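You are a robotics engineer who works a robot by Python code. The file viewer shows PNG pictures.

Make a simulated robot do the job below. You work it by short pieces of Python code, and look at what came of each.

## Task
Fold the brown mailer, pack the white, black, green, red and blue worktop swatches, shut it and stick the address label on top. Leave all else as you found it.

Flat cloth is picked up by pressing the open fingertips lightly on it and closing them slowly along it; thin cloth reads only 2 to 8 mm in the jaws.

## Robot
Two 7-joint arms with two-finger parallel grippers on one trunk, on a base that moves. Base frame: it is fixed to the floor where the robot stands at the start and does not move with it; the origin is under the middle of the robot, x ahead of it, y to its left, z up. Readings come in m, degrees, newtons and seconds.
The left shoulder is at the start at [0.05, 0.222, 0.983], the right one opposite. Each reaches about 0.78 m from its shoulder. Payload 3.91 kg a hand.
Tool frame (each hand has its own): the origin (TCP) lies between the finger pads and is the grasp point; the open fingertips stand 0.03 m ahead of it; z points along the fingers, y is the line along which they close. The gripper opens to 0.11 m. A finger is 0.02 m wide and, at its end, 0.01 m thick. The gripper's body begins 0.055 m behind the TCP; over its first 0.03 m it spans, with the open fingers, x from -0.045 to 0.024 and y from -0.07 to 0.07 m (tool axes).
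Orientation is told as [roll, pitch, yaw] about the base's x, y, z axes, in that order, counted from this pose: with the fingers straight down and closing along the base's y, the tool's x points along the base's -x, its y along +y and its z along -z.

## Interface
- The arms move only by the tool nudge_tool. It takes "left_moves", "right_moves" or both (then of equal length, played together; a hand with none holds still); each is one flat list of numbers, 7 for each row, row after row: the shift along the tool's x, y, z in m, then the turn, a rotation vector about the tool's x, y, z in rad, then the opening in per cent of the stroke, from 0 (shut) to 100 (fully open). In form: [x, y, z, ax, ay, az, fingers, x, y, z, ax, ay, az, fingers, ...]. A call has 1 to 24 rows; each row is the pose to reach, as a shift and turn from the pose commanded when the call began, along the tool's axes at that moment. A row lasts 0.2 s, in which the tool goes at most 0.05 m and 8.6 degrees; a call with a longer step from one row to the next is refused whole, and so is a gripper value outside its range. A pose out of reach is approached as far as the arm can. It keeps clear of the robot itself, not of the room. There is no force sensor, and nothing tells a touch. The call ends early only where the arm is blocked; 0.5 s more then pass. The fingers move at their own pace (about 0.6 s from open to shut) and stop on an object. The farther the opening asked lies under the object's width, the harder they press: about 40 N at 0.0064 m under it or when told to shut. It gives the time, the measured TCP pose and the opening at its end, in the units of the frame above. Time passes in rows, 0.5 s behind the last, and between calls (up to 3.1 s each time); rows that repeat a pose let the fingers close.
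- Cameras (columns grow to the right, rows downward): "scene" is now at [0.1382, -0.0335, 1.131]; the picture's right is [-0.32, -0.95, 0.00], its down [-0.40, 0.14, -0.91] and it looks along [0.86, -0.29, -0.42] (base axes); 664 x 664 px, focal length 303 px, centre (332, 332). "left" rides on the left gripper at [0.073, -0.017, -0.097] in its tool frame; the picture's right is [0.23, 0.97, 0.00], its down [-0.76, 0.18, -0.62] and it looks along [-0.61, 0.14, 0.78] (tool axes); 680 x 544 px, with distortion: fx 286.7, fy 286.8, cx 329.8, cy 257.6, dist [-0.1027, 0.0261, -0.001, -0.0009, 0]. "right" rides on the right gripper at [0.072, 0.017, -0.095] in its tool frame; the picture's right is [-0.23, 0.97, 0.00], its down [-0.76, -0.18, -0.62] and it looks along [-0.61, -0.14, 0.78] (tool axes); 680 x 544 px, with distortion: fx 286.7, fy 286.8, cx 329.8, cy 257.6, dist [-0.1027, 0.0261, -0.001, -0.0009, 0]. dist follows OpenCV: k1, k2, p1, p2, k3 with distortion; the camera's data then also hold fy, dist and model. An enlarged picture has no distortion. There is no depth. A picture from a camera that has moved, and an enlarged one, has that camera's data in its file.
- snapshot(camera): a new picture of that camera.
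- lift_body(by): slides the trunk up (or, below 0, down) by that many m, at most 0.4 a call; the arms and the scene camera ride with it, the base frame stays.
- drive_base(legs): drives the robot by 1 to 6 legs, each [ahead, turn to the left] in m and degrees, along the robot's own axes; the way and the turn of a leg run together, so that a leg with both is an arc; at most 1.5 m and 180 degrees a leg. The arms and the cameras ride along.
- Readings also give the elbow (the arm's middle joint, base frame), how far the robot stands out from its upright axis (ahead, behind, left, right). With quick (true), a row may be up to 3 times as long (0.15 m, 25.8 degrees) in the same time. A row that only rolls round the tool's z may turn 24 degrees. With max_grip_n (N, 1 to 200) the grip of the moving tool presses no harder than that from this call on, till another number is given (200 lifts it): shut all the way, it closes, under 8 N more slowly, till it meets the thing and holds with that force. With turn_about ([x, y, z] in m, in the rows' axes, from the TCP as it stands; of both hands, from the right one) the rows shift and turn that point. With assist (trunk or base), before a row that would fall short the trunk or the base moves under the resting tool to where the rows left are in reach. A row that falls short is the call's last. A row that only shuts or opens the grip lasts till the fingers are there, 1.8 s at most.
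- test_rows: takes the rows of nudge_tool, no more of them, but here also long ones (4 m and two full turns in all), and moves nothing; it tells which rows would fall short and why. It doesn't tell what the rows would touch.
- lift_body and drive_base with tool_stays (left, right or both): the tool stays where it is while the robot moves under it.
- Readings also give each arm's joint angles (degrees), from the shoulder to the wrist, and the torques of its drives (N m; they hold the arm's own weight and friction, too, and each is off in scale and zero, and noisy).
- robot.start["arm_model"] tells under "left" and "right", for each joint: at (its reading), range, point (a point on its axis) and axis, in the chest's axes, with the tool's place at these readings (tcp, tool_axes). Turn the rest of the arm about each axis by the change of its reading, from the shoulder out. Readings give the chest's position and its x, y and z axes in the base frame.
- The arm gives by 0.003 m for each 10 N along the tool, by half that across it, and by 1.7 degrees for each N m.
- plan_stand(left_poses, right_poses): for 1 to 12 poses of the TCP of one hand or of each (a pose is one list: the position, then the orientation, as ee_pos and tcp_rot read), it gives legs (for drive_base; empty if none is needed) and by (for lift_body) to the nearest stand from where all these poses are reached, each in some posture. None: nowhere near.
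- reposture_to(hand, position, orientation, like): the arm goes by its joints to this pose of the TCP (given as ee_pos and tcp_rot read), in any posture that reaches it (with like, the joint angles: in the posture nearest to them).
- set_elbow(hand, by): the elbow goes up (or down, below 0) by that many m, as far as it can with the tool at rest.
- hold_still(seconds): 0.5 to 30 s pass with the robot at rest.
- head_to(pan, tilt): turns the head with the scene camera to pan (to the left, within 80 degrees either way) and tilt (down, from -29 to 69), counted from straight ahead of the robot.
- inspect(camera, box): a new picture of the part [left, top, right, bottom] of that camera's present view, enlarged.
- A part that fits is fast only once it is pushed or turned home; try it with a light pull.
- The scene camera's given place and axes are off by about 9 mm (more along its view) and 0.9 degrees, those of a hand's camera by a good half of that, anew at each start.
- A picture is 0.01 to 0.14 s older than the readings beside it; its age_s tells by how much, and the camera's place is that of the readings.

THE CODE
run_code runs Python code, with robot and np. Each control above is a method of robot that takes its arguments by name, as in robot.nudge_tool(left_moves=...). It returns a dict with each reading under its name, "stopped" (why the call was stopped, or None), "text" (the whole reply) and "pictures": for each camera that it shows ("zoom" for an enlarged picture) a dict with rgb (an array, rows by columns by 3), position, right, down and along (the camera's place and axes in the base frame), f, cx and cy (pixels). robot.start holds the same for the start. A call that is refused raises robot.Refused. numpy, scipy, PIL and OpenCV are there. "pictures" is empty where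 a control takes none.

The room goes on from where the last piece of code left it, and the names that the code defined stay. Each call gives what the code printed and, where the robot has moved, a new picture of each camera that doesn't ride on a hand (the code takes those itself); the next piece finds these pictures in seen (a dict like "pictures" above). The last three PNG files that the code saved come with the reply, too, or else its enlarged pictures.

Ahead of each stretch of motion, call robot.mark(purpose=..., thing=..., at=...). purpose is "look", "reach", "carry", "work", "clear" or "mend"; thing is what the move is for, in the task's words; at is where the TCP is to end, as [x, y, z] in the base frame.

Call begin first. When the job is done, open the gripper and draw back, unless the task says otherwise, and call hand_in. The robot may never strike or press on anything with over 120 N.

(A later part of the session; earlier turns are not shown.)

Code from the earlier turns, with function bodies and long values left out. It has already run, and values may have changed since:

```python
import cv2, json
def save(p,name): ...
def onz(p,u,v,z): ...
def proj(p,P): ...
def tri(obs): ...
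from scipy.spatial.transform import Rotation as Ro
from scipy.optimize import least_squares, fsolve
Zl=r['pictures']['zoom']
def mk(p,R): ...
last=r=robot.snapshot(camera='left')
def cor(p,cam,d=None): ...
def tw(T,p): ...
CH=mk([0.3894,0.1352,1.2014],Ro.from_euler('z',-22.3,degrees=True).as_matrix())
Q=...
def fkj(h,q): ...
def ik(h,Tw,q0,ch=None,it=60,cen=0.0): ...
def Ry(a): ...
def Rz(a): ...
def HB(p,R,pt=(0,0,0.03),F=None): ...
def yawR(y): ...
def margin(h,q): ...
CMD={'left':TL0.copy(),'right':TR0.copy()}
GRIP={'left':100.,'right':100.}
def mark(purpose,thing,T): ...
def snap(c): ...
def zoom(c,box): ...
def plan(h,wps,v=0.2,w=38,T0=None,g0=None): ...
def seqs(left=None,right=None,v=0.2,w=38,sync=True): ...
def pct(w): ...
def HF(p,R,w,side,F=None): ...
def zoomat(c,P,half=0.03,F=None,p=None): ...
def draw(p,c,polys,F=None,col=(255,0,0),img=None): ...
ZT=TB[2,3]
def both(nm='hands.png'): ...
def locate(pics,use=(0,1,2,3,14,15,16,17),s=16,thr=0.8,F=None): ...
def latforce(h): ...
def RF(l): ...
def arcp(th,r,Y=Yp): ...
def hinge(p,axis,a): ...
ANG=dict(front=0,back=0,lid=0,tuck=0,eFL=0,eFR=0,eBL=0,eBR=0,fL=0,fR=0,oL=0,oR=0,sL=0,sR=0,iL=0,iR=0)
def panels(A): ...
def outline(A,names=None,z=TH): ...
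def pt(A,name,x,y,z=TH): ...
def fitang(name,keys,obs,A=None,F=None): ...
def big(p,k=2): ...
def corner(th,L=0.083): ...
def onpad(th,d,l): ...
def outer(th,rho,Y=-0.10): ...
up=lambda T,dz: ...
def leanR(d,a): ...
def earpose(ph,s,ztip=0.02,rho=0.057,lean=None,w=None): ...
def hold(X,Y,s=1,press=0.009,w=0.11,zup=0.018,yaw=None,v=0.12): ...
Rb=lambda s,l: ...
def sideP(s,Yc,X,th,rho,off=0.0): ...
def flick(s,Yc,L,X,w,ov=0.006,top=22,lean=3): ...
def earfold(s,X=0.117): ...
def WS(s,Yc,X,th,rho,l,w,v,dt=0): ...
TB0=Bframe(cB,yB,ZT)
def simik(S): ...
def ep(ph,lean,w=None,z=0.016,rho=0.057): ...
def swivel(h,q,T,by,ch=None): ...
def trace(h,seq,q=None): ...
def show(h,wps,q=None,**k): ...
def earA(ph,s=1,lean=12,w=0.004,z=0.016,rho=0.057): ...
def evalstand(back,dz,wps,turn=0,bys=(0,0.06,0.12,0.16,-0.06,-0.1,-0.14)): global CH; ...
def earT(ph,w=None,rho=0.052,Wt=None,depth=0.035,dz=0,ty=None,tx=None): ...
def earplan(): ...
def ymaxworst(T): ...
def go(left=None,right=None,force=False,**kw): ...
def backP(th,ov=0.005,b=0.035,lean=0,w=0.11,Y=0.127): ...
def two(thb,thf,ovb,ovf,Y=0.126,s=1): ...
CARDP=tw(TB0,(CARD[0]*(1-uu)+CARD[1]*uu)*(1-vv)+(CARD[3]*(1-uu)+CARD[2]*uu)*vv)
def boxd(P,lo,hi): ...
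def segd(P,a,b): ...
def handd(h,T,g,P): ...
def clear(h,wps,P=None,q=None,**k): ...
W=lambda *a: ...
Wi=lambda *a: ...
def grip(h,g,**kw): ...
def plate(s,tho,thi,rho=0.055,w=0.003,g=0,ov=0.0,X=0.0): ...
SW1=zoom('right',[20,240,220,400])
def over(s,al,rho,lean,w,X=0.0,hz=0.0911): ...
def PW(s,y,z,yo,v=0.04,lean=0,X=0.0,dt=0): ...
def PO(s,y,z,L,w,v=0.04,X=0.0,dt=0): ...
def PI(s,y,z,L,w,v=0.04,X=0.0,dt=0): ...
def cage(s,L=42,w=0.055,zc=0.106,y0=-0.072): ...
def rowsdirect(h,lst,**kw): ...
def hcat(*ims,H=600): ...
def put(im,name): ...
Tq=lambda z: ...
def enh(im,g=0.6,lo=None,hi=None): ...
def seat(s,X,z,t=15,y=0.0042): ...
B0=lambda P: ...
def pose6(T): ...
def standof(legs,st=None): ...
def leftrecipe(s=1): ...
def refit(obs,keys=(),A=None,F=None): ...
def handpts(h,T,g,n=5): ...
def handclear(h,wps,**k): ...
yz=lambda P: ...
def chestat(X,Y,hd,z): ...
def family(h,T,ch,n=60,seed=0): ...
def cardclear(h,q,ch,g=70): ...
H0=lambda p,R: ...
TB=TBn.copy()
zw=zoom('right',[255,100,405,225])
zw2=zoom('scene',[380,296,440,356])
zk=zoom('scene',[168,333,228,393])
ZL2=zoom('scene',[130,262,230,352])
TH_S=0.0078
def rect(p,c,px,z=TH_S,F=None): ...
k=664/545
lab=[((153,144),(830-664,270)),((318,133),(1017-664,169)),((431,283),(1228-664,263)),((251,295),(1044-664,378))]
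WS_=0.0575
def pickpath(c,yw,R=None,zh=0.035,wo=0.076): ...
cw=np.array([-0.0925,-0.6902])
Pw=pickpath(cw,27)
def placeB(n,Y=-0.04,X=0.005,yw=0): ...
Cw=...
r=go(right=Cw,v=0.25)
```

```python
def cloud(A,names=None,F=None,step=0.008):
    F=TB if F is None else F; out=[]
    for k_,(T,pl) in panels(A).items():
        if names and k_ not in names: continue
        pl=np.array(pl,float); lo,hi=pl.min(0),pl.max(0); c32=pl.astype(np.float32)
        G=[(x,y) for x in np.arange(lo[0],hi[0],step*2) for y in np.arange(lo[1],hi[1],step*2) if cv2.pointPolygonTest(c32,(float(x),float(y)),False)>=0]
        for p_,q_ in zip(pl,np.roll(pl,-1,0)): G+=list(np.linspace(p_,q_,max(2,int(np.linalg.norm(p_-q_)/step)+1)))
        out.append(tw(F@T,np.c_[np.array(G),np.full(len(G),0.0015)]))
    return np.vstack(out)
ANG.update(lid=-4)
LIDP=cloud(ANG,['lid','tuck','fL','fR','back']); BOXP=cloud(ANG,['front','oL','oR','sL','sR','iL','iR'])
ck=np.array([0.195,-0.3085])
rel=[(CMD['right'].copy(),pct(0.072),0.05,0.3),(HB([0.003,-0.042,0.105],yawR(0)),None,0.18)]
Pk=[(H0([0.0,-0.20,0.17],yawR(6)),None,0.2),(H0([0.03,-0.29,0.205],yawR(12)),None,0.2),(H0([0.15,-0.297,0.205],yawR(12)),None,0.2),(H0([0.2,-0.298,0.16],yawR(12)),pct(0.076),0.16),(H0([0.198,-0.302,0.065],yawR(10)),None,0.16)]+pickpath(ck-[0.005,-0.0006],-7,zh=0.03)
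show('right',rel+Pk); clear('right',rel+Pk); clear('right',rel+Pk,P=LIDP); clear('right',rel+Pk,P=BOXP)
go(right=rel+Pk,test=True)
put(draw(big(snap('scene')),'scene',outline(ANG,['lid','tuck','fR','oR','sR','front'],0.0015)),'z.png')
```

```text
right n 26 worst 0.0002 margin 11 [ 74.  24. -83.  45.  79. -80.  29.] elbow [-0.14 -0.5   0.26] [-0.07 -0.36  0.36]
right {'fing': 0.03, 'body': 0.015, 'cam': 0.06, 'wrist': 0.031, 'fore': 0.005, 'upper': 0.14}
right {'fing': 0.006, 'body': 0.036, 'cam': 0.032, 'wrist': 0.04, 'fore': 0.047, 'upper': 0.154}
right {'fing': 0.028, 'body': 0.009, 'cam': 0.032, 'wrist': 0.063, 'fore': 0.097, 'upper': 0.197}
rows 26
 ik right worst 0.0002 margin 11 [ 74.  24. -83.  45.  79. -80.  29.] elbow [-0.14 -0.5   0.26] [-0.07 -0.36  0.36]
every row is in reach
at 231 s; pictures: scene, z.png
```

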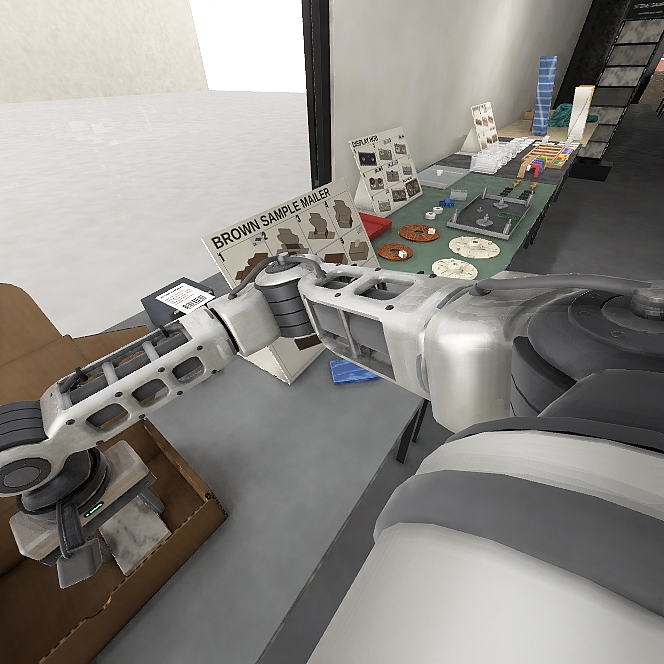

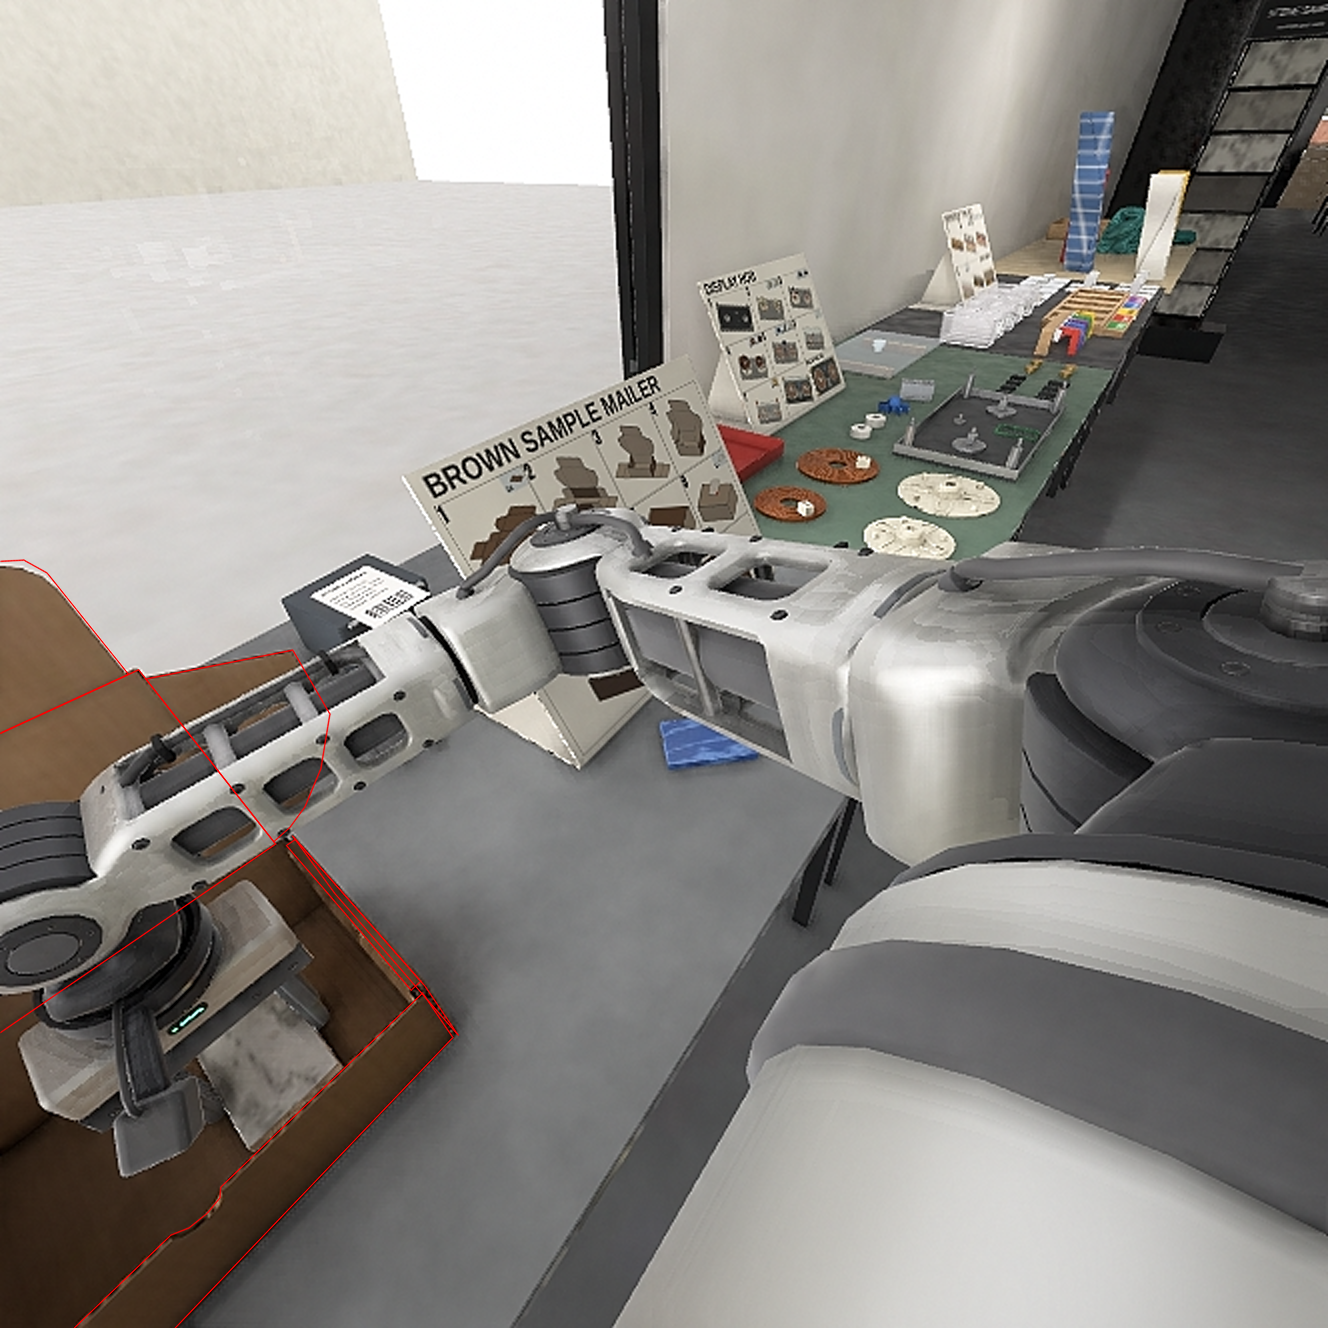

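```python
Pk=[(H0([-0.005,-0.20,0.18],yawR(6)),None,0.2),(H0([0.02,-0.295,0.22],yawR(12)),None,0.2),(H0([0.165,-0.297,0.22],yawR(14)),None,0.2),(H0([0.202,-0.296,0.18],yawR(14)),pct(0.076),0.16),(H0([0.2,-0.298,0.07],yawR(12)),None,0.16)]
Pk2=pickpath(ck-[0.005,-0.0006],-7,zh=0.03)
clear('right',rel+Pk); clear('right',rel+Pk,P=LIDP); clear('right',rel+Pk+Pk2)
mark('reach','black worktop swatch',Pk[-1][0])
r=go(right=rel+Pk)
a,b=both()
```

```text
right {'fing': 0.032, 'body': 0.03, 'cam': 0.062, 'wrist': 0.042, 'fore': 0.021, 'upper': 0.14}
right {'fing': 0.013, 'body': 0.036, 'cam': 0.046, 'wrist': 0.04, 'fore': 0.047, 'upper': 0.154}
right {'fing': 0.032, 'body': 0.029, 'cam': 0.062, 'wrist': 0.031, 'fore': 0.005, 'upper': 0.14}
t 235.8 stopped None chest z 1.1988
  left tip [0.0112 0.1259 0.0297] err mm [1.2 0.9 0.7] deg [-0.2  0.4  0.1] w 0.009 q [ 101   38 -125  116   75  -59   81] elbow [-0.11  0.37  0.39]
  right tip [ 0.2094 -0.2525  0.0716] err mm [-0.6  0.5  1.6] deg [-0.1  0.4 -0.2] w 0.0753 q [ 82  23 -86  45  84 -86  11] elbow [-0.06 -0.35  0.31]
at 236 s; pictures: scene, hands.png
```

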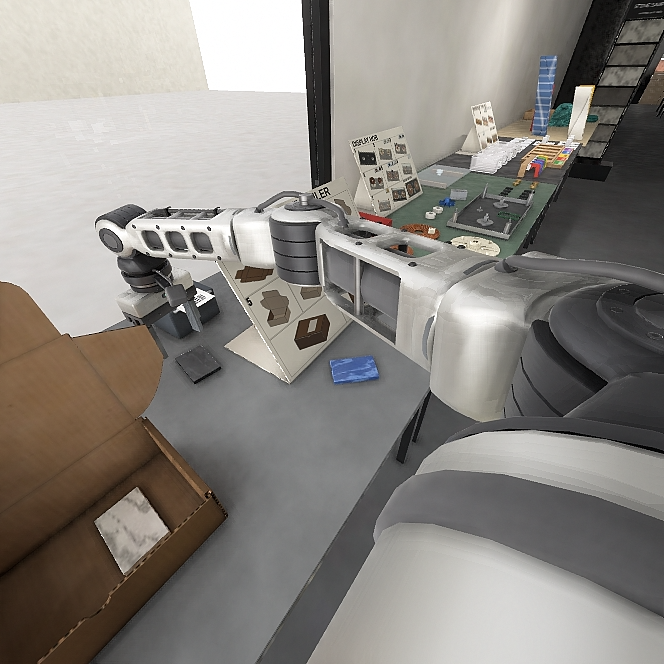

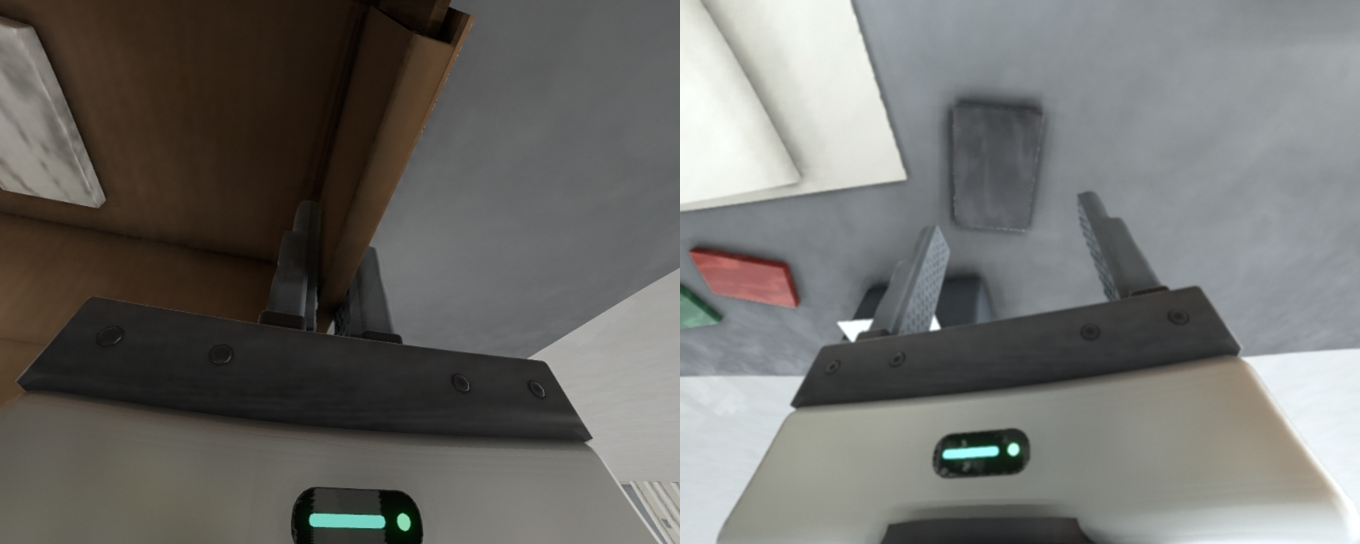

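```python
zr=zoom('right',[0,225,140,337]); save(zr,'zr.png'); RB=b
K3=rect(b,'right',[(272,107),(362,112),(349,229),(274,226)])
print('foot',B0(np.array([onz(cor(b,'right'),u,v,ZT+0.003) for u,v in[(226,179),(171,0),(2,211),(122,181),(26,2)]])).round(3))
clear('right',Pk2)
mark('reach','black worktop swatch',Pk2[-1][0])
r=go(right=Pk2)
```

```text
centre [ 0.196  -0.3097] long axis -5.9 sides [0.0573 0.0888 0.0609 0.0893]
foot [[ 0.198 -0.376  0.003]
 [ 0.092 -0.383  0.003]
 [ 0.217 -0.583  0.003]
 [ 0.196 -0.46   0.003]
 [ 0.09  -0.465  0.003]]
right {'fing': 0.091, 'body': 0.04, 'cam': 0.065, 'wrist': 0.031, 'fore': 0.006, 'upper': 0.15}
t 237.9 stopped None chest z 1.1988
  left tip [0.0112 0.1259 0.0297] err mm [1.2 0.9 0.7] deg [-0.2  0.4  0.1] w 0.009 q [ 101   38 -125  116   75  -59   81] elbow [-0.11  0.37  0.39]
  right tip [ 0.1983 -0.261   0.0011] err mm [-1.7  1.9  0.8] deg [-0.4  0.1 -0.2] w 0.0574 q [ 75  24 -85  46  81 -80  30] elbow [-0.07 -0.35  0.28]
at 238 s; pictures: scene, zr.png
```

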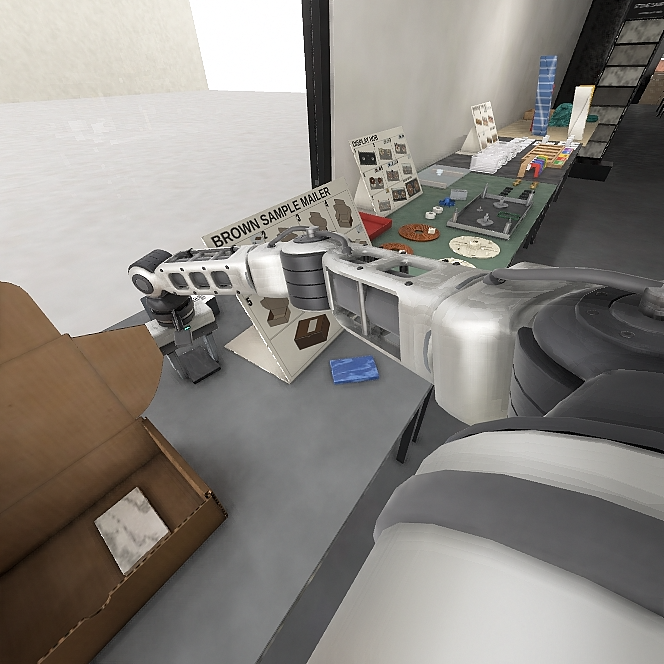

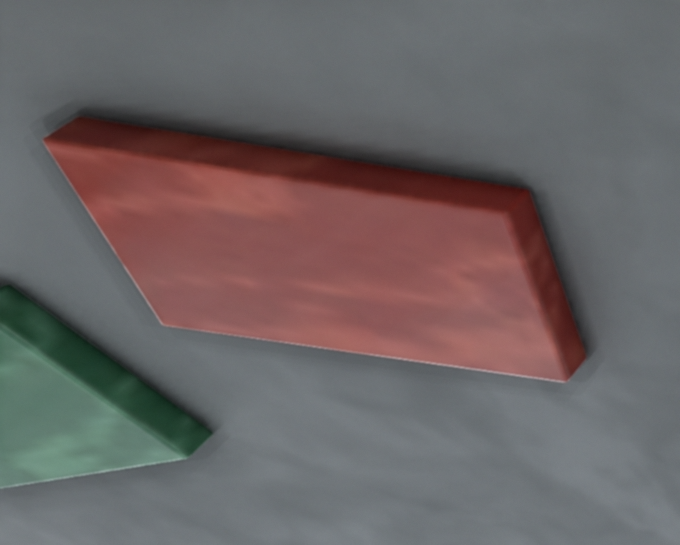

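```python
R1=rect(zr,'right',[(44,139),(507,212),(567,382),(162,324)])
RB2=snap('right'); zg=zoom('right',[0,270,150,390]); save(zg,'zg.png'); save(RB2,'rb2.png')
Ck=[(H0([0.19,-0.306,0.025],yawR(-5)),None,0.1)]+[(T,None,0.18) for T,*_ in Pk[::-1][:4]]+[(H0([-0.012,-0.20,0.18],yawR(6)),None,0.2),(HB([-0.002,-0.06,0.125],yawR(0)),None,0.2)]+placeB(1,X=0.0)
clear('right',Ck); clear('right',Ck,P=LIDP); handclear('right',Ck)
mark('carry','black worktop swatch into the mailer',Ck[-1][0])
r=go(right=Ck)
```

```text
centre [ 0.2955 -0.569 ] long axis 75.0 sides [0.0892 0.058  0.0894 0.0574]
right {'fing': 0.041, 'body': 0.028, 'cam': 0.062, 'wrist': 0.035, 'fore': 0.008, 'upper': 0.146}
right {'fing': 0.02, 'body': 0.041, 'cam': 0.032, 'wrist': 0.046, 'fore': 0.053, 'upper': 0.156}
right {'fing': 0.051, 'body': 0.02, 'cam': 0.061, 'wrist': 0.043, 'fore': 0.054, 'upper': 0.323}
t 242.9 stopped None chest z 1.1987
  left tip [0.0114 0.1259 0.0297] err mm [1.4 0.9 0.7] deg [-0.2  0.4  0.1] w 0.009 q [ 102   38 -125  116   75  -59   81] elbow [-0.11  0.36  0.39]
  right tip [-0.0021 -0.038   0.0126] err mm [-2.1  2.   2.3] deg [-0.1  0.1 -0.1] w 0.0576 q [ 76  17 -96  97  76 -82  82] elbow [-0.06 -0.31  0.28]
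at 243 s; pictures: scene, zg.png, rb2.png
```

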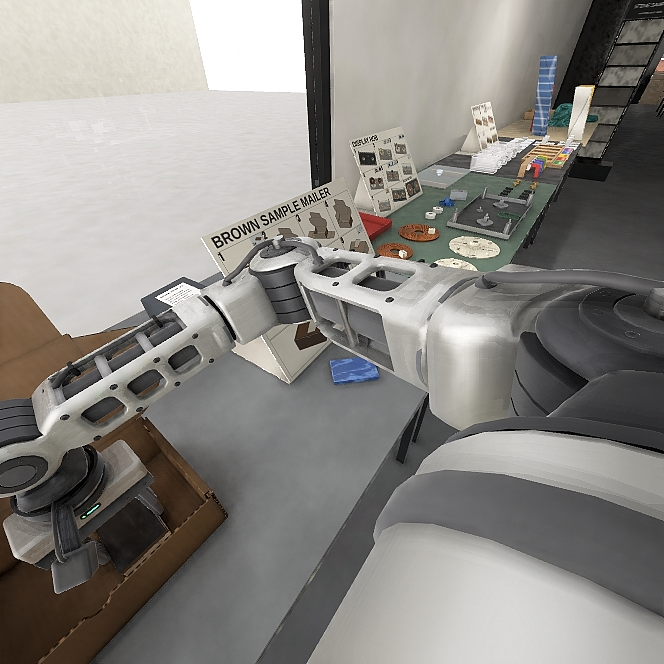

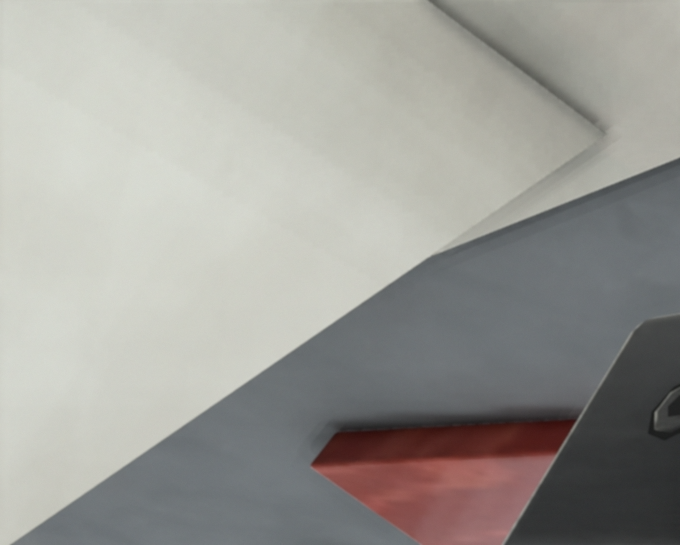

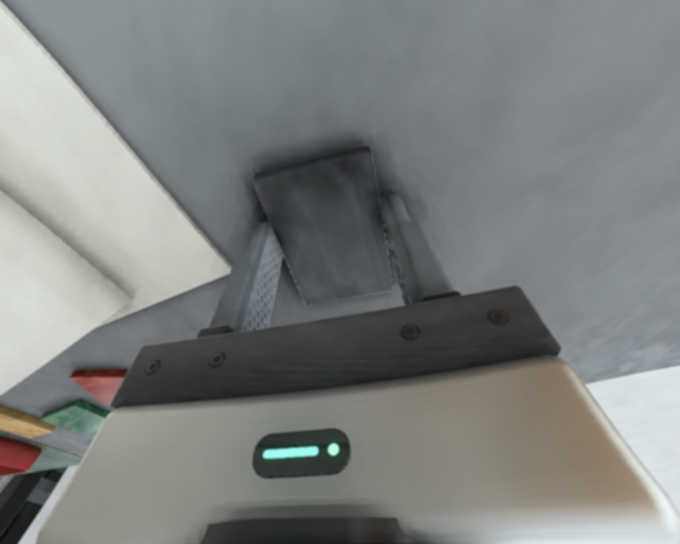

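```python
G1=rect(SW1,'right',[(268,177),(335,170),(393,224),(320,226)])
print('green corner',B0(onz(cor(zr,'right'),190,458,ZT+TH_S)).round(4), 'yellow',B0(np.array([onz(cor(RB2,'right'),u,v,ZT+TH_S) for u,v in[(54,428),(30,437)]])).round(3))
cg=np.array([0.343,-0.697]); cr=np.array([0.2955,-0.569])
def nullsweep(h,T,q,ch,step=3,n=70):
    out=[q]
    for sg in(1,-1):
        qq=q.copy(); prev=None
        for i in range(n):
            nv=np.linalg.svd(fkj(h,qq)[1])[2][-1]
            if prev is None: nv=nv*sg
            elif nv@prev<0: nv=-nv
            prev=nv; q2,e=ik(h,T,qq+nv*step,ch=ch)
            if e>1e-3 or margin(h,q2)<1: break
            qq=q2; out.append(qq) if sg>0 else out.insert(0,qq)
    return out
for st in [(-0.40,-0.60,94),(-0.40,-0.64,94),(-0.40,-0.68,94),(-0.385,-0.64,93)]:
    ch=chestat(*st,0.388)
    for nm,c,yw in(('green',cg,-80),('red',cr,-105)):
        T=H0([c[0],c[1],0.0005],yawR(yw)); q,e=ik('right',T,[0,95,-90,55,5,45,-110],ch=ch)
        fam=nullsweep('right',T,q,ch); sc_=[min(cardclear('right',x,ch)[0].values()) for x in fam]; i=int(np.argmax(sc_))
        print(st,nm,'e %.4f'%e,'best %.3f'%sc_[i],fam[i].round(),cardclear('right',fam[i],ch)[1].round(3),{k_:round(v,3) for k_,v in cardclear('right',fam[i],ch)[0].items()})
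```

```text
centre [ 0.3446 -0.6988] long axis -78.6 sides [0.0859 0.0577 0.0914 0.0563]
green corner [[ 0.3619 -0.6497  0.0078]] yellow [[ 0.349 -0.761  0.008]
 [ 0.363 -0.832  0.008]]
(-0.4, -0.6, 94) green e 0.0000 best -0.000 [ -65.   78.  -65.   32.   46.   61. -129.] [ 0.11  -0.583  0.346] {'fing': np.float64(0.18), 'body': np.float64(0.129), 'cam': np.float64(0.164), 'wrist': np.float64(0.118), 'fore': np.float64(-0.0), 'upper': np.float64(0.047)}
(-0.4, -0.6, 94) red e 0.0000 best 0.027 [  12.  104. -111.   68.   14.   37.  -88.] [ 0.112 -0.533  0.44 ] {'fing': np.float64(0.147), 'body': np.float64(0.094), 'cam': np.float64(0.141), 'wrist': np.float64(0.081), 'fore': np.float64(0.027), 'upper': np.float64(0.129)}
(-0.4, -0.64, 94) green e 0.0001 best 0.010 [ -64.   85.  -64.   40.   47.   58. -129.] [ 0.115 -0.59   0.361] {'fing': np.float64(0.18), 'body': np.float64(0.129), 'cam': np.float64(0.164), 'wrist': np.float64(0.118), 'fore': np.float64(0.01), 'upper': np.float64(0.057)}
(-0.4, -0.64, 94) red e 0.0000 best 0.027 [  5. 104. -99.  69.   6.  36. -78.] [ 0.111 -0.562  0.442] {'fing': np.float64(0.147), 'body': np.float64(0.094), 'cam': np.float64(0.141), 'wrist': np.float64(0.081), 'fore': np.float64(0.027), 'upper': np.float64(0.132)}
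(-0.4, -0.68, 94) green e 0.0000 best 0.016 [  20.   90. -144.   45.   44.   55. -125.] [ 0.116 -0.606  0.374] {'fing': np.float64(0.18), 'body': np.float64(0.129), 'cam': np.float64(0.164), 'wrist': np.float64(0.118), 'fore': np.float64(0.016), 'upper': np.float64(0.068)}
(-0.4, -0.68, 94) red e 0.0000 best 0.025 [ -5. 104. -85.  68.  -1.  36. -69.] [ 0.11  -0.588  0.441] {'fing': np.float64(0.147), 'body': np.float64(0.094), 'cam': np.float64(0.141), 'wrist': np.float64(0.081), 'fore': np.float64(0.025), 'upper': np.float64(0.131)}
(-0.385, -0.64, 93) green e 0.0000 best 0.024 [  17.   91. -146.   49.   51.   55. -133.] [ 0.132 -0.577  0.377] {'fing': np.float64(0.18), 'body': np.float64(0.129), 'cam': np.float64(0.164), 'wrist': np.float64(0.118), 'fore': np.float64(0.024), 'upper': np.float64(0.063)}
(-0.385, -0.64, 93) red e 0.0000 best 0.033 [ -4. 106. -91.  74.   8.  32. -79.] [ 0.125 -0.559  0.453] {'fing': np.float64(0.147), 'body': np.float64(0.094), 'cam': np.float64(0.141), 'wrist': np.float64(0.081), 'fore': np.float64(0.033), 'upper': np.float64(0.138)}
at 243 s; pictures: none, as the robot has not moved
```

```python
cg=np.array([0.3435,-0.697])
for st,cz in [((-0.395,-0.685,85),0.388),((-0.40,-0.70,85),0.388),((-0.38,-0.67,85),0.388),((-0.42,-0.70,82),0.388),((-0.395,-0.685,85),0.354),((-0.395,-0.685,85),0.30)]:
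    ch=chestat(*st,cz)
    T=H0([cg[0]-0.002,cg[1]+0.01,0.0005],yawR(-79))
    for q0 in([0,95,-90,55,5,45,-110],[20,95,-90,55,150,-45,60]):
        q,e=ik('right',T,q0,ch=ch)
        fam=[x for x in nullsweep('right',T,q,ch) if margin('right',x)>6]
        if not fam: print(st,'none',e); continue
        sc_=[min(cardclear('right',x,ch)[0].values()) for x in fam]; i=int(np.argmax(sc_))
        print(st,cz,'e %.4f'%e,'best %.3f'%sc_[i],fam[i].round(),cardclear('right',fam[i],ch)[1].round(3))
```

```text
(-0.395, -0.685, 85) 0.388 e 0.0000 best 0.036 [ -26.  100.  -70.   55.    8.   44. -109.] [ 0.128 -0.661  0.413]
(-0.395, -0.685, 85) 0.388 e 0.0000 best 0.031 [  40.  100. -114.   55.  157.  -46.   86.] [ 0.124 -0.708  0.409]
(-0.4, -0.7, 85) 0.388 e 0.0001 best 0.032 [ -30.   99.  -63.   53.    4.   45. -105.] [ 0.123 -0.673  0.409]
(-0.4, -0.7, 85) none 9.473393535860896e-05
(-0.38, -0.67, 85) 0.388 e 0.0000 best 0.045 [ -10.  101.  -84.   61.    7.   41. -110.] [ 0.141 -0.657  0.426]
(-0.38, -0.67, 85) 0.388 e 0.0000 best 0.041 [  39.  103. -114.   61.  158.  -42.   85.] [ 0.135 -0.703  0.422]
(-0.42, -0.7, 82) 0.388 e 0.0002 best 0.016 [-58.  97. -27.  43.  -6.  51. -99.] [ 0.105 -0.692  0.386]
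(-0.42, -0.7, 82) 0.388 e 0.0000 best 0.013 [-21.  93. -52.  43. 158. -52.  87.] [ 0.104 -0.712  0.382]
(-0.395, -0.685, 85) 0.354 e 0.0001 best 0.032 [ -16.  105.  -79.   59.    7.   45. -109.] [ 0.124 -0.661  0.408]
(-0.395, -0.685, 85) 0.354 e 0.0000 best 0.028 [  27.  105. -101.   59.  158.  -47.   87.] [ 0.12  -0.709  0.404]
(-0.395, -0.685, 85) 0.3 e 0.0000 best 0.023 [  -9.  113.  -85.   64.    6.   49. -108.] [ 0.113 -0.662  0.395]
(-0.395, -0.685, 85) 0.3 e 0.0000 best 0.018 [ 21. 113. -94.  64. 157. -51.  88.] [ 0.109 -0.715  0.389]
at 243 s; pictures: none, as the robot has not moved
```

```python
def simpath(h,Ts,q,ch,n=6):
    out=[]
    for A_,B_ in zip(Ts,Ts[1:]):
        rv=Ro.from_matrix(A_[:3,:3].T@B_[:3,:3]).as_rotvec()
        for t in np.linspace(0,1,n+1)[1:]:
            T=mk(A_[:3,3]*(1-t)+B_[:3,3]*t,A_[:3,:3]@Ro.from_rotvec(rv*t).as_matrix()); q,e=ik(h,T,q,ch=ch); out.append((q.copy(),e))
    return out
def report(h,out,ch,g=70):
    cl=[cardclear(h,q,ch,g)[0] for q,e in out]; Qs=np.array([q for q,e in out])
    print(' err %.4f'%max(e for q,e in out),'margin %.0f'%min(margin(h,q) for q in Qs),{k_:round(float(min(c[k_] for c in cl)),3) for k_ in cl[0]},'end',Qs[-1].round().astype(int),'J5',Qs[:,4].min().round(),Qs[:,4].max().round())
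ch=chestat(-0.395,-0.685,85,0.354); ch2=chestat(-0.39,-0.56,85,0.354)
for nm,yw,q0,ywb in(('plus',-79,[-16,105,-79,59,7,45,-109],0),('minus',-79,[27,105,-101,59,152,-47,87],0),('minus2',101,[27,105,-101,59,152,-47,-93],90)):
    Tg_=H0([cg[0]-0.002,cg[1]+0.01,0.0005],yawR(yw)); q,e=ik('right',Tg_,q0,ch=ch)
    Ts=[Tg_,H0([0.335,-0.685,0.15],yawR(yw)),H0([0.30,-0.68,0.30],yawR(yw)),H0([0.12,-0.62,0.31],yawR(yw+10))]
    o=simpath('right',Ts,q,ch); print(nm,q.round()); report('right',o,ch); print('  hover',o[11][0].round(),cardclear('right',o[11][0],ch)[1].round(2))
    q=o[-1][0]; T1=ch2@np.linalg.inv(ch)@Ts[-1]
    Ts2=[T1,H0([0.0,-0.28,0.25],yawR(ywb-20)),HB([0,-0.05,0.13],yawR(ywb)),HB([0,-0.045,0.02],yawR(ywb))]
    o2=simpath('right',Ts2,q,ch2); report('right',o2,ch2)
    ywr=yw-26
    Ts3=Ts2[::-1][:3]+[H0([0.1,-0.5,0.31],yawR(ywr+30)),H0([0.285,-0.56,0.30],yawR(ywr)),H0([cr[0],cr[1],0.0005],yawR(ywr))]
    o3=simpath('right',Ts3,o2[-1][0],ch2); report('right',o3,ch2)
```

```text
plus [ -16.  105.  -79.   59.    8.   45. -109.]
 err 0.0660 margin 0 {'fing': 0.039, 'body': 0.071, 'cam': 0.139, 'wrist': 0.107, 'fore': 0.048, 'upper': 0.118} end [ -66  147 -124  105   63  115 -172] J5 9.0 68.0
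  hover [  -9.  145.  -92.   72.   11.   74. -111.] [ 0.02 -0.63  0.58]
 err 0.2056 margin 0 {'fing': 0.0, 'body': 0.042, 'cam': 0.106, 'wrist': 0.085, 'fore': 0.126, 'upper': 0.176} end [-66 147  19  80 -47  43 -80] J5 -47.0 65.0
 err 0.0001 margin 0 {'fing': 0.038, 'body': 0.041, 'cam': 0.115, 'wrist': 0.07, 'fore': -0.011, 'upper': 0.084} end [  83  123 -116   78  -78   60  -39] J5 -79.0 -45.0
minus [  29.  105. -102.   59.  156.  -47.   87.]
 err 0.0000 margin 0 {'fing': 0.039, 'body': 0.071, 'cam': 0.139, 'wrist': 0.107, 'fore': 0.042, 'upper': 0.115} end [ 60 147 -50 117 122 -97 135] J5 121.0 153.0
  hover [ 19. 142. -76.  72. 152. -77.  93.] [ 0.02 -0.74  0.57]
 err 0.0047 margin 0 {'fing': 0.035, 'body': 0.107, 'cam': 0.165, 'wrist': 0.149, 'fore': 0.144, 'upper': 0.129} end [-66 147  19  80 133 -43 100] J5 112.0 133.0
 err 0.0001 margin 0 {'fing': 0.038, 'body': 0.041, 'cam': 0.115, 'wrist': 0.07, 'fore': -0.011, 'upper': 0.084} end [  83  123 -116   78  102  -60  141] J5 101.0 135.0
minus2 [  29.  105. -102.   59.  156.  -47.  -93.]
 err 0.0000 margin 0 {'fing': 0.039, 'body': 0.071, 'cam': 0.127, 'wrist': 0.107, 'fore': 0.042, 'upper': 0.116} end [ 60 147 -50 117 122 -97 -45] J5 121.0 153.0
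  hover [ 19. 142. -76.  72. 152. -77. -87.] [ 0.02 -0.74  0.57]
 err 0.0047 margin 0 {'fing': 0.034, 'body': 0.101, 'cam': 0.159, 'wrist': 0.149, 'fore': 0.186, 'upper': 0.174} end [-66 147  19  80 133 -43  10] J5 124.0 133.0
 err 0.0001 margin 0 {'fing': 0.038, 'body': 0.041, 'cam': 0.057, 'wrist': 0.07, 'fore': -0.011, 'upper': 0.085} end [  83  123 -116   78  102  -59  -39] J5 101.0 135.0
at 243 s; pictures: none, as the robot has not moved
```

```python
CB=np.linalg.inv(TB0)@CH; hd0=np.degrees(np.arctan2(CB[1,0],CB[0,0])); print(CB[:3,3].round(3),hd0)
def CP(x,y,z): return np.r_[CB[:2,3]+Rz(hd0)[:2,:2]@[x,y],z]
Rt=[(CMD['right'].copy(),pct(0.072),0.05,0.3),(HB([-0.003,-0.042,0.11],yawR(0)),None,0.18),(H0([-0.08,-0.25,0.20],yawR(-25)),pct(0.076),0.2),(H0(CP(0.25,-0.34,0.25),yawR(-60)),None,0.2)]
Lc=CMD['left'].copy()
Rpark=leanR([-1,0],22)@yawR(-175)
Lp=[(Lc,None,0.05,0.6),(Lc,pct(0.028),0.05,0.3),(seat(1,0.0,0.11,t=5,y=0.003),None,0.16),(H0([-0.05,0.03,0.17],yawR(-45)),pct(0.03),0.2),(H0([-0.09,-0.05,0.21],leanR([-1,0],10)@yawR(-110)),None,0.2),(H0(CP(0.275,-0.06,0.24),Rpark),None,0.2)]
for h,w_ in(('left',Lp),('right',Rt)):
    K=plan(h,w_,0.2,42); print(h,[round(k[0],2) for k in K]); show(h,w_,w=42); clear(h,w_,P=LIDP,w=42); clear(h,w_,w=42)
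print([round(ymaxworst(w[0]),3) for w in Lp])
S_,n_=seqs(Lp,Rt,0.2,42,False); q=Q['left'].copy()
for T,g in S_['left']: q,e=ik('left',T,q)
E_=fkj('left',q)[2][3]; print('left elbow chest frame',E_.round(3),np.hypot(*E_[:2]).round(3),q.round())
print('hands apart',min(min(handd('left',a_[0],a_[1],handpts('right',b_[0],b_[1])).values()) for a_,b_ in zip(S_['left'],S_['right'])))
go(left=Lp,right=Rt,sync=False,w=42,test=True)
```

```text
[-0.406 -0.077  0.349] 0.8296382493104297
left [0, 0.6, 0.9, np.float64(1.41), np.float64(2.49), np.float64(4.05), np.float64(5.62)]
left n 29 worst 0.0000 margin 18 [100.   4. -83.  94. 123. -97. -82.] elbow [-0.14  0.15  0.39] [-0.07  0.33  0.45]
left {'fing': 0.062, 'body': 0.051, 'cam': 0.091, 'wrist': 0.065, 'fore': 0.083, 'upper': 0.138}
left {'fing': 0.317, 'body': 0.283, 'cam': 0.304, 'wrist': 0.31, 'fore': 0.319, 'upper': 0.526}
right [0, 0.3, np.float64(0.85), np.float64(1.84), np.float64(2.77)]
right n 14 worst 0.0000 margin 3 [ 101.   92.  -70.  135.  112. -112.  108.] elbow [-0.34 -0.6   0.28] [-0.06 -0.36  0.37]
right {'fing': 0.071, 'body': 0.041, 'cam': 0.106, 'wrist': 0.046, 'fore': 0.053, 'upper': 0.156}
right {'fing': 0.198, 'body': 0.211, 'cam': 0.3, 'wrist': 0.236, 'fore': 0.153, 'upper': 0.145}
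[np.float64(0.344), np.float64(0.344), np.float64(0.346), np.float64(0.309), np.float64(0.233), np.float64(0.151)]
left elbow chest frame [0.343 0.224 0.054] 0.41 [100.   4. -83.  94. 123. -97. -82.]
hands apart 0.01899999999999992
rows 29
 ik left worst 0.0000 margin 18 [100.   4. -83.  94. 123. -97. -82.] elbow [-0.14  0.15  0.39] [-0.07  0.33  0.45]
 ik right worst 0.0000 margin 3 [ 101.   92.  -70.  135.  112. -112.  108.] elbow [-0.34 -0.6   0.28] [-0.06 -0.36  0.37]
every row is in reach
at 243 s; pictures: scene
```

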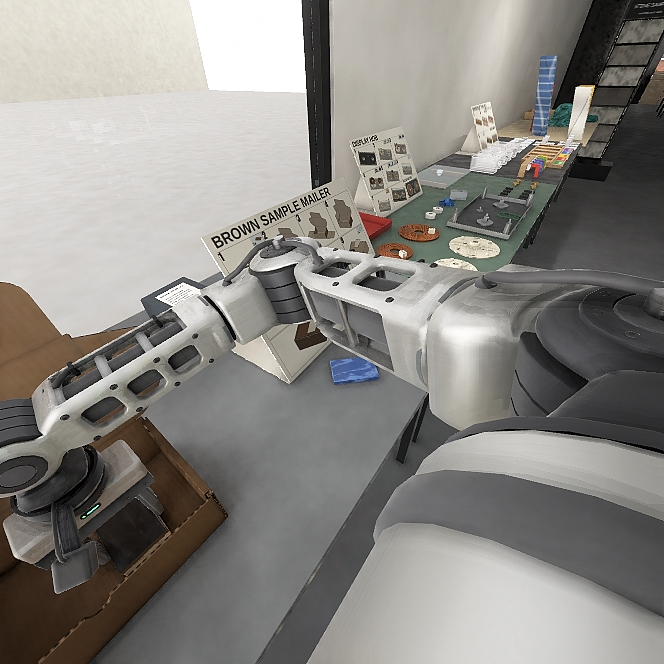

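```python
Rt=[(CMD['right'].copy(),pct(0.072),0.05,0.3),(HB([-0.003,-0.042,0.11],yawR(0)),None,0.18),(H0([-0.08,-0.25,0.16],yawR(-25)),pct(0.076),0.2),(H0(CP(0.26,-0.345,0.17),yawR(-55)),None,0.2)]
Rpark=leanR([-1,0],22)@yawR(-165); Lp[-1]=(H0(CP(0.275,-0.06,0.24),Rpark),None,0.2)
show('right',Rt)
mark('clear','black worktop swatch and mailer',Rt[-1][0])
r=go(left=Lp,right=Rt,sync=False,w=42.5)
a,b=both(); print(last['stands out']); save(big(a),'a.png')
```

```text
right n 14 worst 0.0000 margin 5 [ 90.  97. -79. 138.  98. -97.  97.] elbow [-0.36 -0.6   0.28] [-0.06 -0.36  0.35]
t 250.7 stopped None chest z 1.1985
  left tip [-0.1183 -0.0854  0.2399] err mm [ 1.5  2.4 -0.1] deg [-0.3  0.2 -0.1] w 0.0301 q [100   4 -83  94 123 -97 -73] elbow [-0.06  0.2   0.41]
  right tip [-0.13   -0.3713  0.1734] err mm [0.6 1.7 3.4] deg [-0.6 -0.  -0.3] w 0.0762 q [ 88  96 -77 138  98 -97  98] elbow [-0.35 -0.55  0.35]
[0.418, 0.293, 0.293, 0.583]
at 251 s; pictures: scene, hands.png, a.png
```

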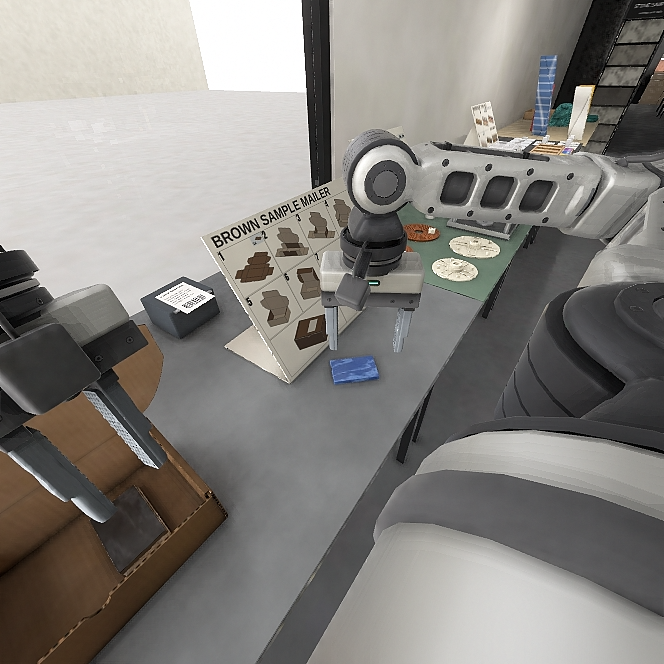

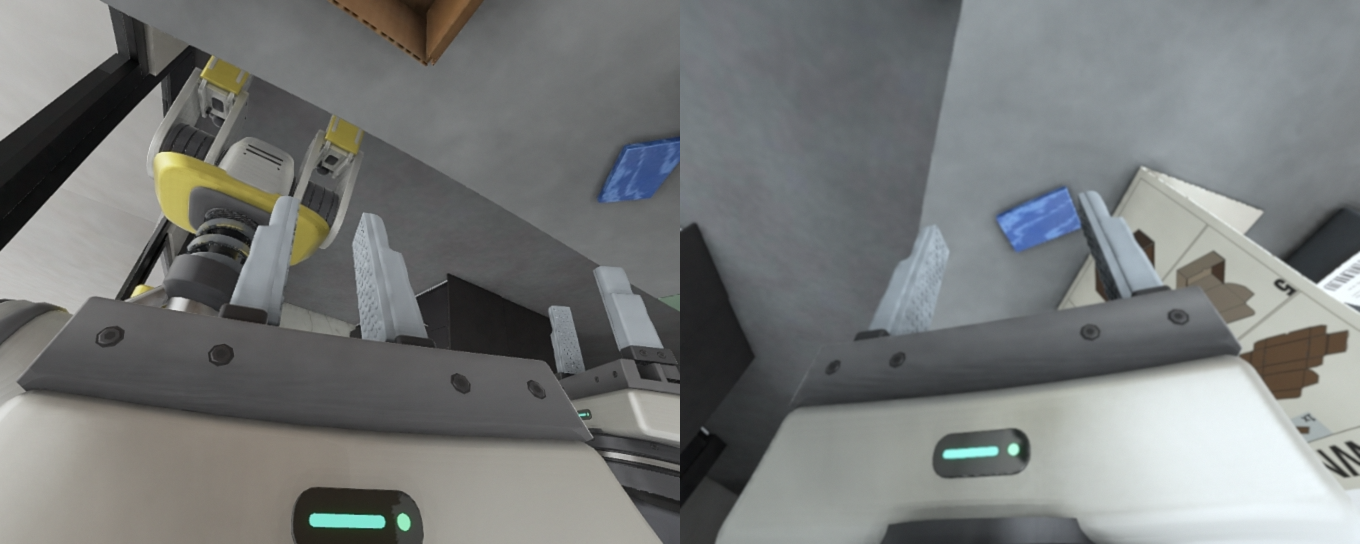

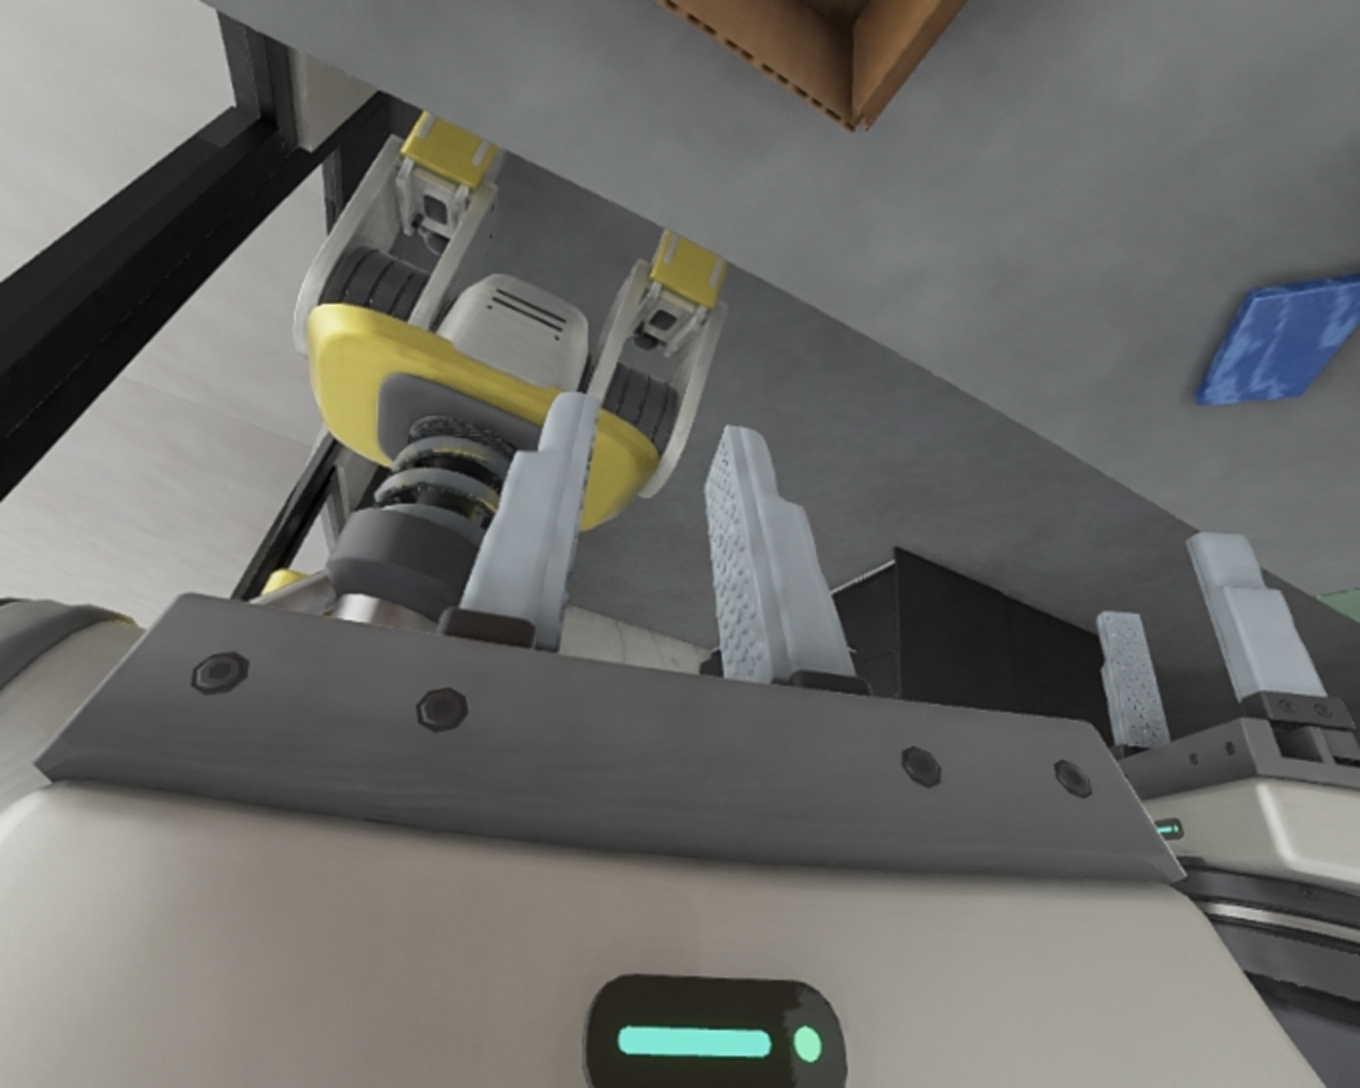

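```python
pa=cor(big(a),'left'); Ci=np.linalg.inv(CH)
def sympair(u1,u2):
    f=lambda v: np.concatenate([proj(pa,tw(CH,[v[0],v[1],v[2]]))[0]-u1,proj(pa,tw(CH,[v[0],-v[1],v[2]]))[0]-u2])
    so=least_squares(f,[0.05,0.15,-0.5]); return so.x.round(3),'height over table %.3f'%(so.x[2]+CH[2,3]-ZT),so.fun.round(0)
for nm,u1,u2 in [('yellow front corners',(308,320),(659,457)),('thigh plates top',(299,350),(648,496)),('knees outer',(393,138),(726,306)),('yellow rear',(340,438),(590,529)),('grey plate front',(383,382),(535,428))]:
    print(nm,*sympair(np.array(u1,float),np.array(u2,float)))
print('cabinet',B0(onz(pa,896,548,0)).round(2),B0(onz(pa,835,592,0)).round(2),B0(onz(pa,1095,632,0)).round(2),B0(np.array([onz(cor(b,'right'),u,v,0) for u,v in[(75,358),(15,228),(35,425)]])).round(2))
zb_=zoom('left',[130,110,350,300]); save(zb_,'z.png')
```

```text
yellow front corners [-0.004  0.149 -0.317] height over table 0.032 [ 2. -6. -3.  6.]
thigh plates top [-0.074  0.17  -0.329] height over table 0.020 [-0.  0.  0. -0.]
knees outer [ 0.032  0.172 -0.51 ] height over table -0.161 [ 0. -1. -1.  1.]
yellow rear [-0.317  0.172 -0.398] height over table -0.049 [ 1. -3. -1.  3.]
grey plate front [ 0.151  0.036 -0.184] height over table 0.165 [ 3. -7. -3.  8.]
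cabinet [[-1.42 -1.58 -0.85]] [[-1.88 -1.67 -0.85]] [[-1.34 -2.76 -0.85]] [[-1.38 -2.94 -0.85]
 [-1.43 -1.62 -0.85]
 [-2.21 -4.94 -0.85]]
at 251 s; pictures: z.png
```

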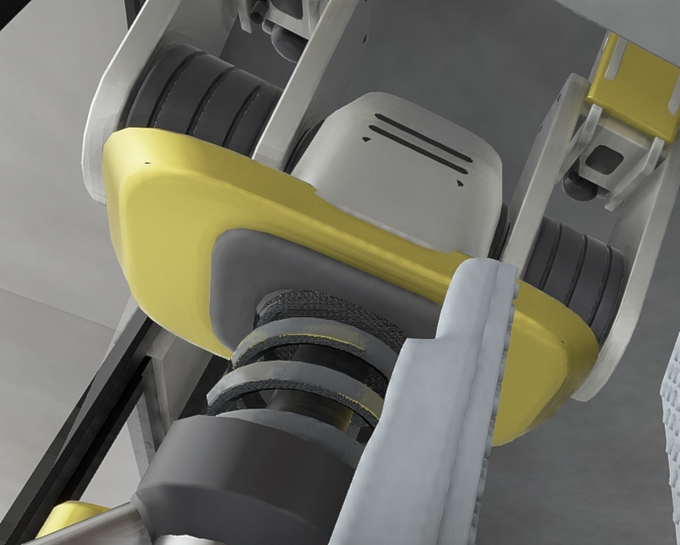

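```python
def drivesim(legs,n=12):
    x,y,h=last['robot x, y, heading']; out=[]
    for d,t in legs:
        for f in np.linspace(0,1,n+1)[1:]: out.append(standof([[d*f,t*f]],(x,y,h)))
        x,y,h=out[-1]
    x0,y0,h0=last['robot x, y, heading']; B=mk([x0,y0,0],Rz(h0)); return [mk([x,y,0],Rz(h))@np.linalg.inv(B)@CH for x,y,h in out]
def armclear(h,q,ch,P,g):
    E,J,Pj=fkj(h,q); J=tw(ch,Pj); d=handd(h,ch@E,g,P); d['fore']=segd(P,J[3],J[5]).min()-0.045; d['upper']=segd(P,J[1],J[3]).min()-0.06; return d
def drivecheck(legs,Qs=None):
    Qs=Q if Qs is None else Qs; chs=drivesim(legs)
    for h in Qs:
        for nm,P in(('lid',LIDP),('card',CARDP)):
            cl=[armclear(h,Qs[h],ch,P,GRIP[h]) for ch in chs]; k_=min(cl[0],key=lambda k_:min(c[k_] for c in cl)); print(h,nm,k_,round(min(c[k_] for c in cl),3))
        Jm=np.array([B0(tw(ch,fkj(h,Qs[h])[2][[3,5]])) for ch in chs]); print('  glass measure',(Jm@np.array([-0.045,1,0])-0.0077).max(0).round(3))
    Cs=np.array([B0(ch[:3,3])[0] for ch in chs]); edge=lambda Y:-0.2305-0.040*(Y+0.03)
    hip=np.array([[-0.15,-0.171,0],[0.04,-0.171,0],[0.06,0,0],[-0.15,0.171,0],[0.04,0.171,0]])
    print('hip gap',round(min((edge(B0(tw(ch,hip))[:,1])-B0(tw(ch,hip))[:,0]).min() for ch in chs),3),'end',Cs[-1].round(3),round(np.degrees(np.arctan2(*(np.linalg.inv(TB0)@chs[-1])[[1,0],0])),1)); return chs[-1]
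legs=[[-0.05,92.5],[-0.45,0],[-0.06,-8.5]]
drivecheck(legs)
qr=swivel('right',Q['right'],CMD['right'],0.12); print(qr.round(),fkj('right',qr)[2][3].round(3))
chS2=drivecheck(legs,{'right':qr})
```

```text
left lid cam 0.098
left card body 0.307
  glass measure [0.335 0.268]
right lid upper -0.019
right card upper 0.047
  glass measure [-0.049  0.172]
hip gap 0.029 end [-0.413 -0.614  0.349] 84.8
[ 20. 116. -22. 138. 107. -72.  92.] [ 0.025 -0.493  0.123]
right lid body 0.045
right card fing 0.102
  glass measure [-0.061  0.172]
hip gap 0.029 end [-0.413 -0.614  0.349] 84.8
at 251 s; pictures: none, as the robot has not moved
```

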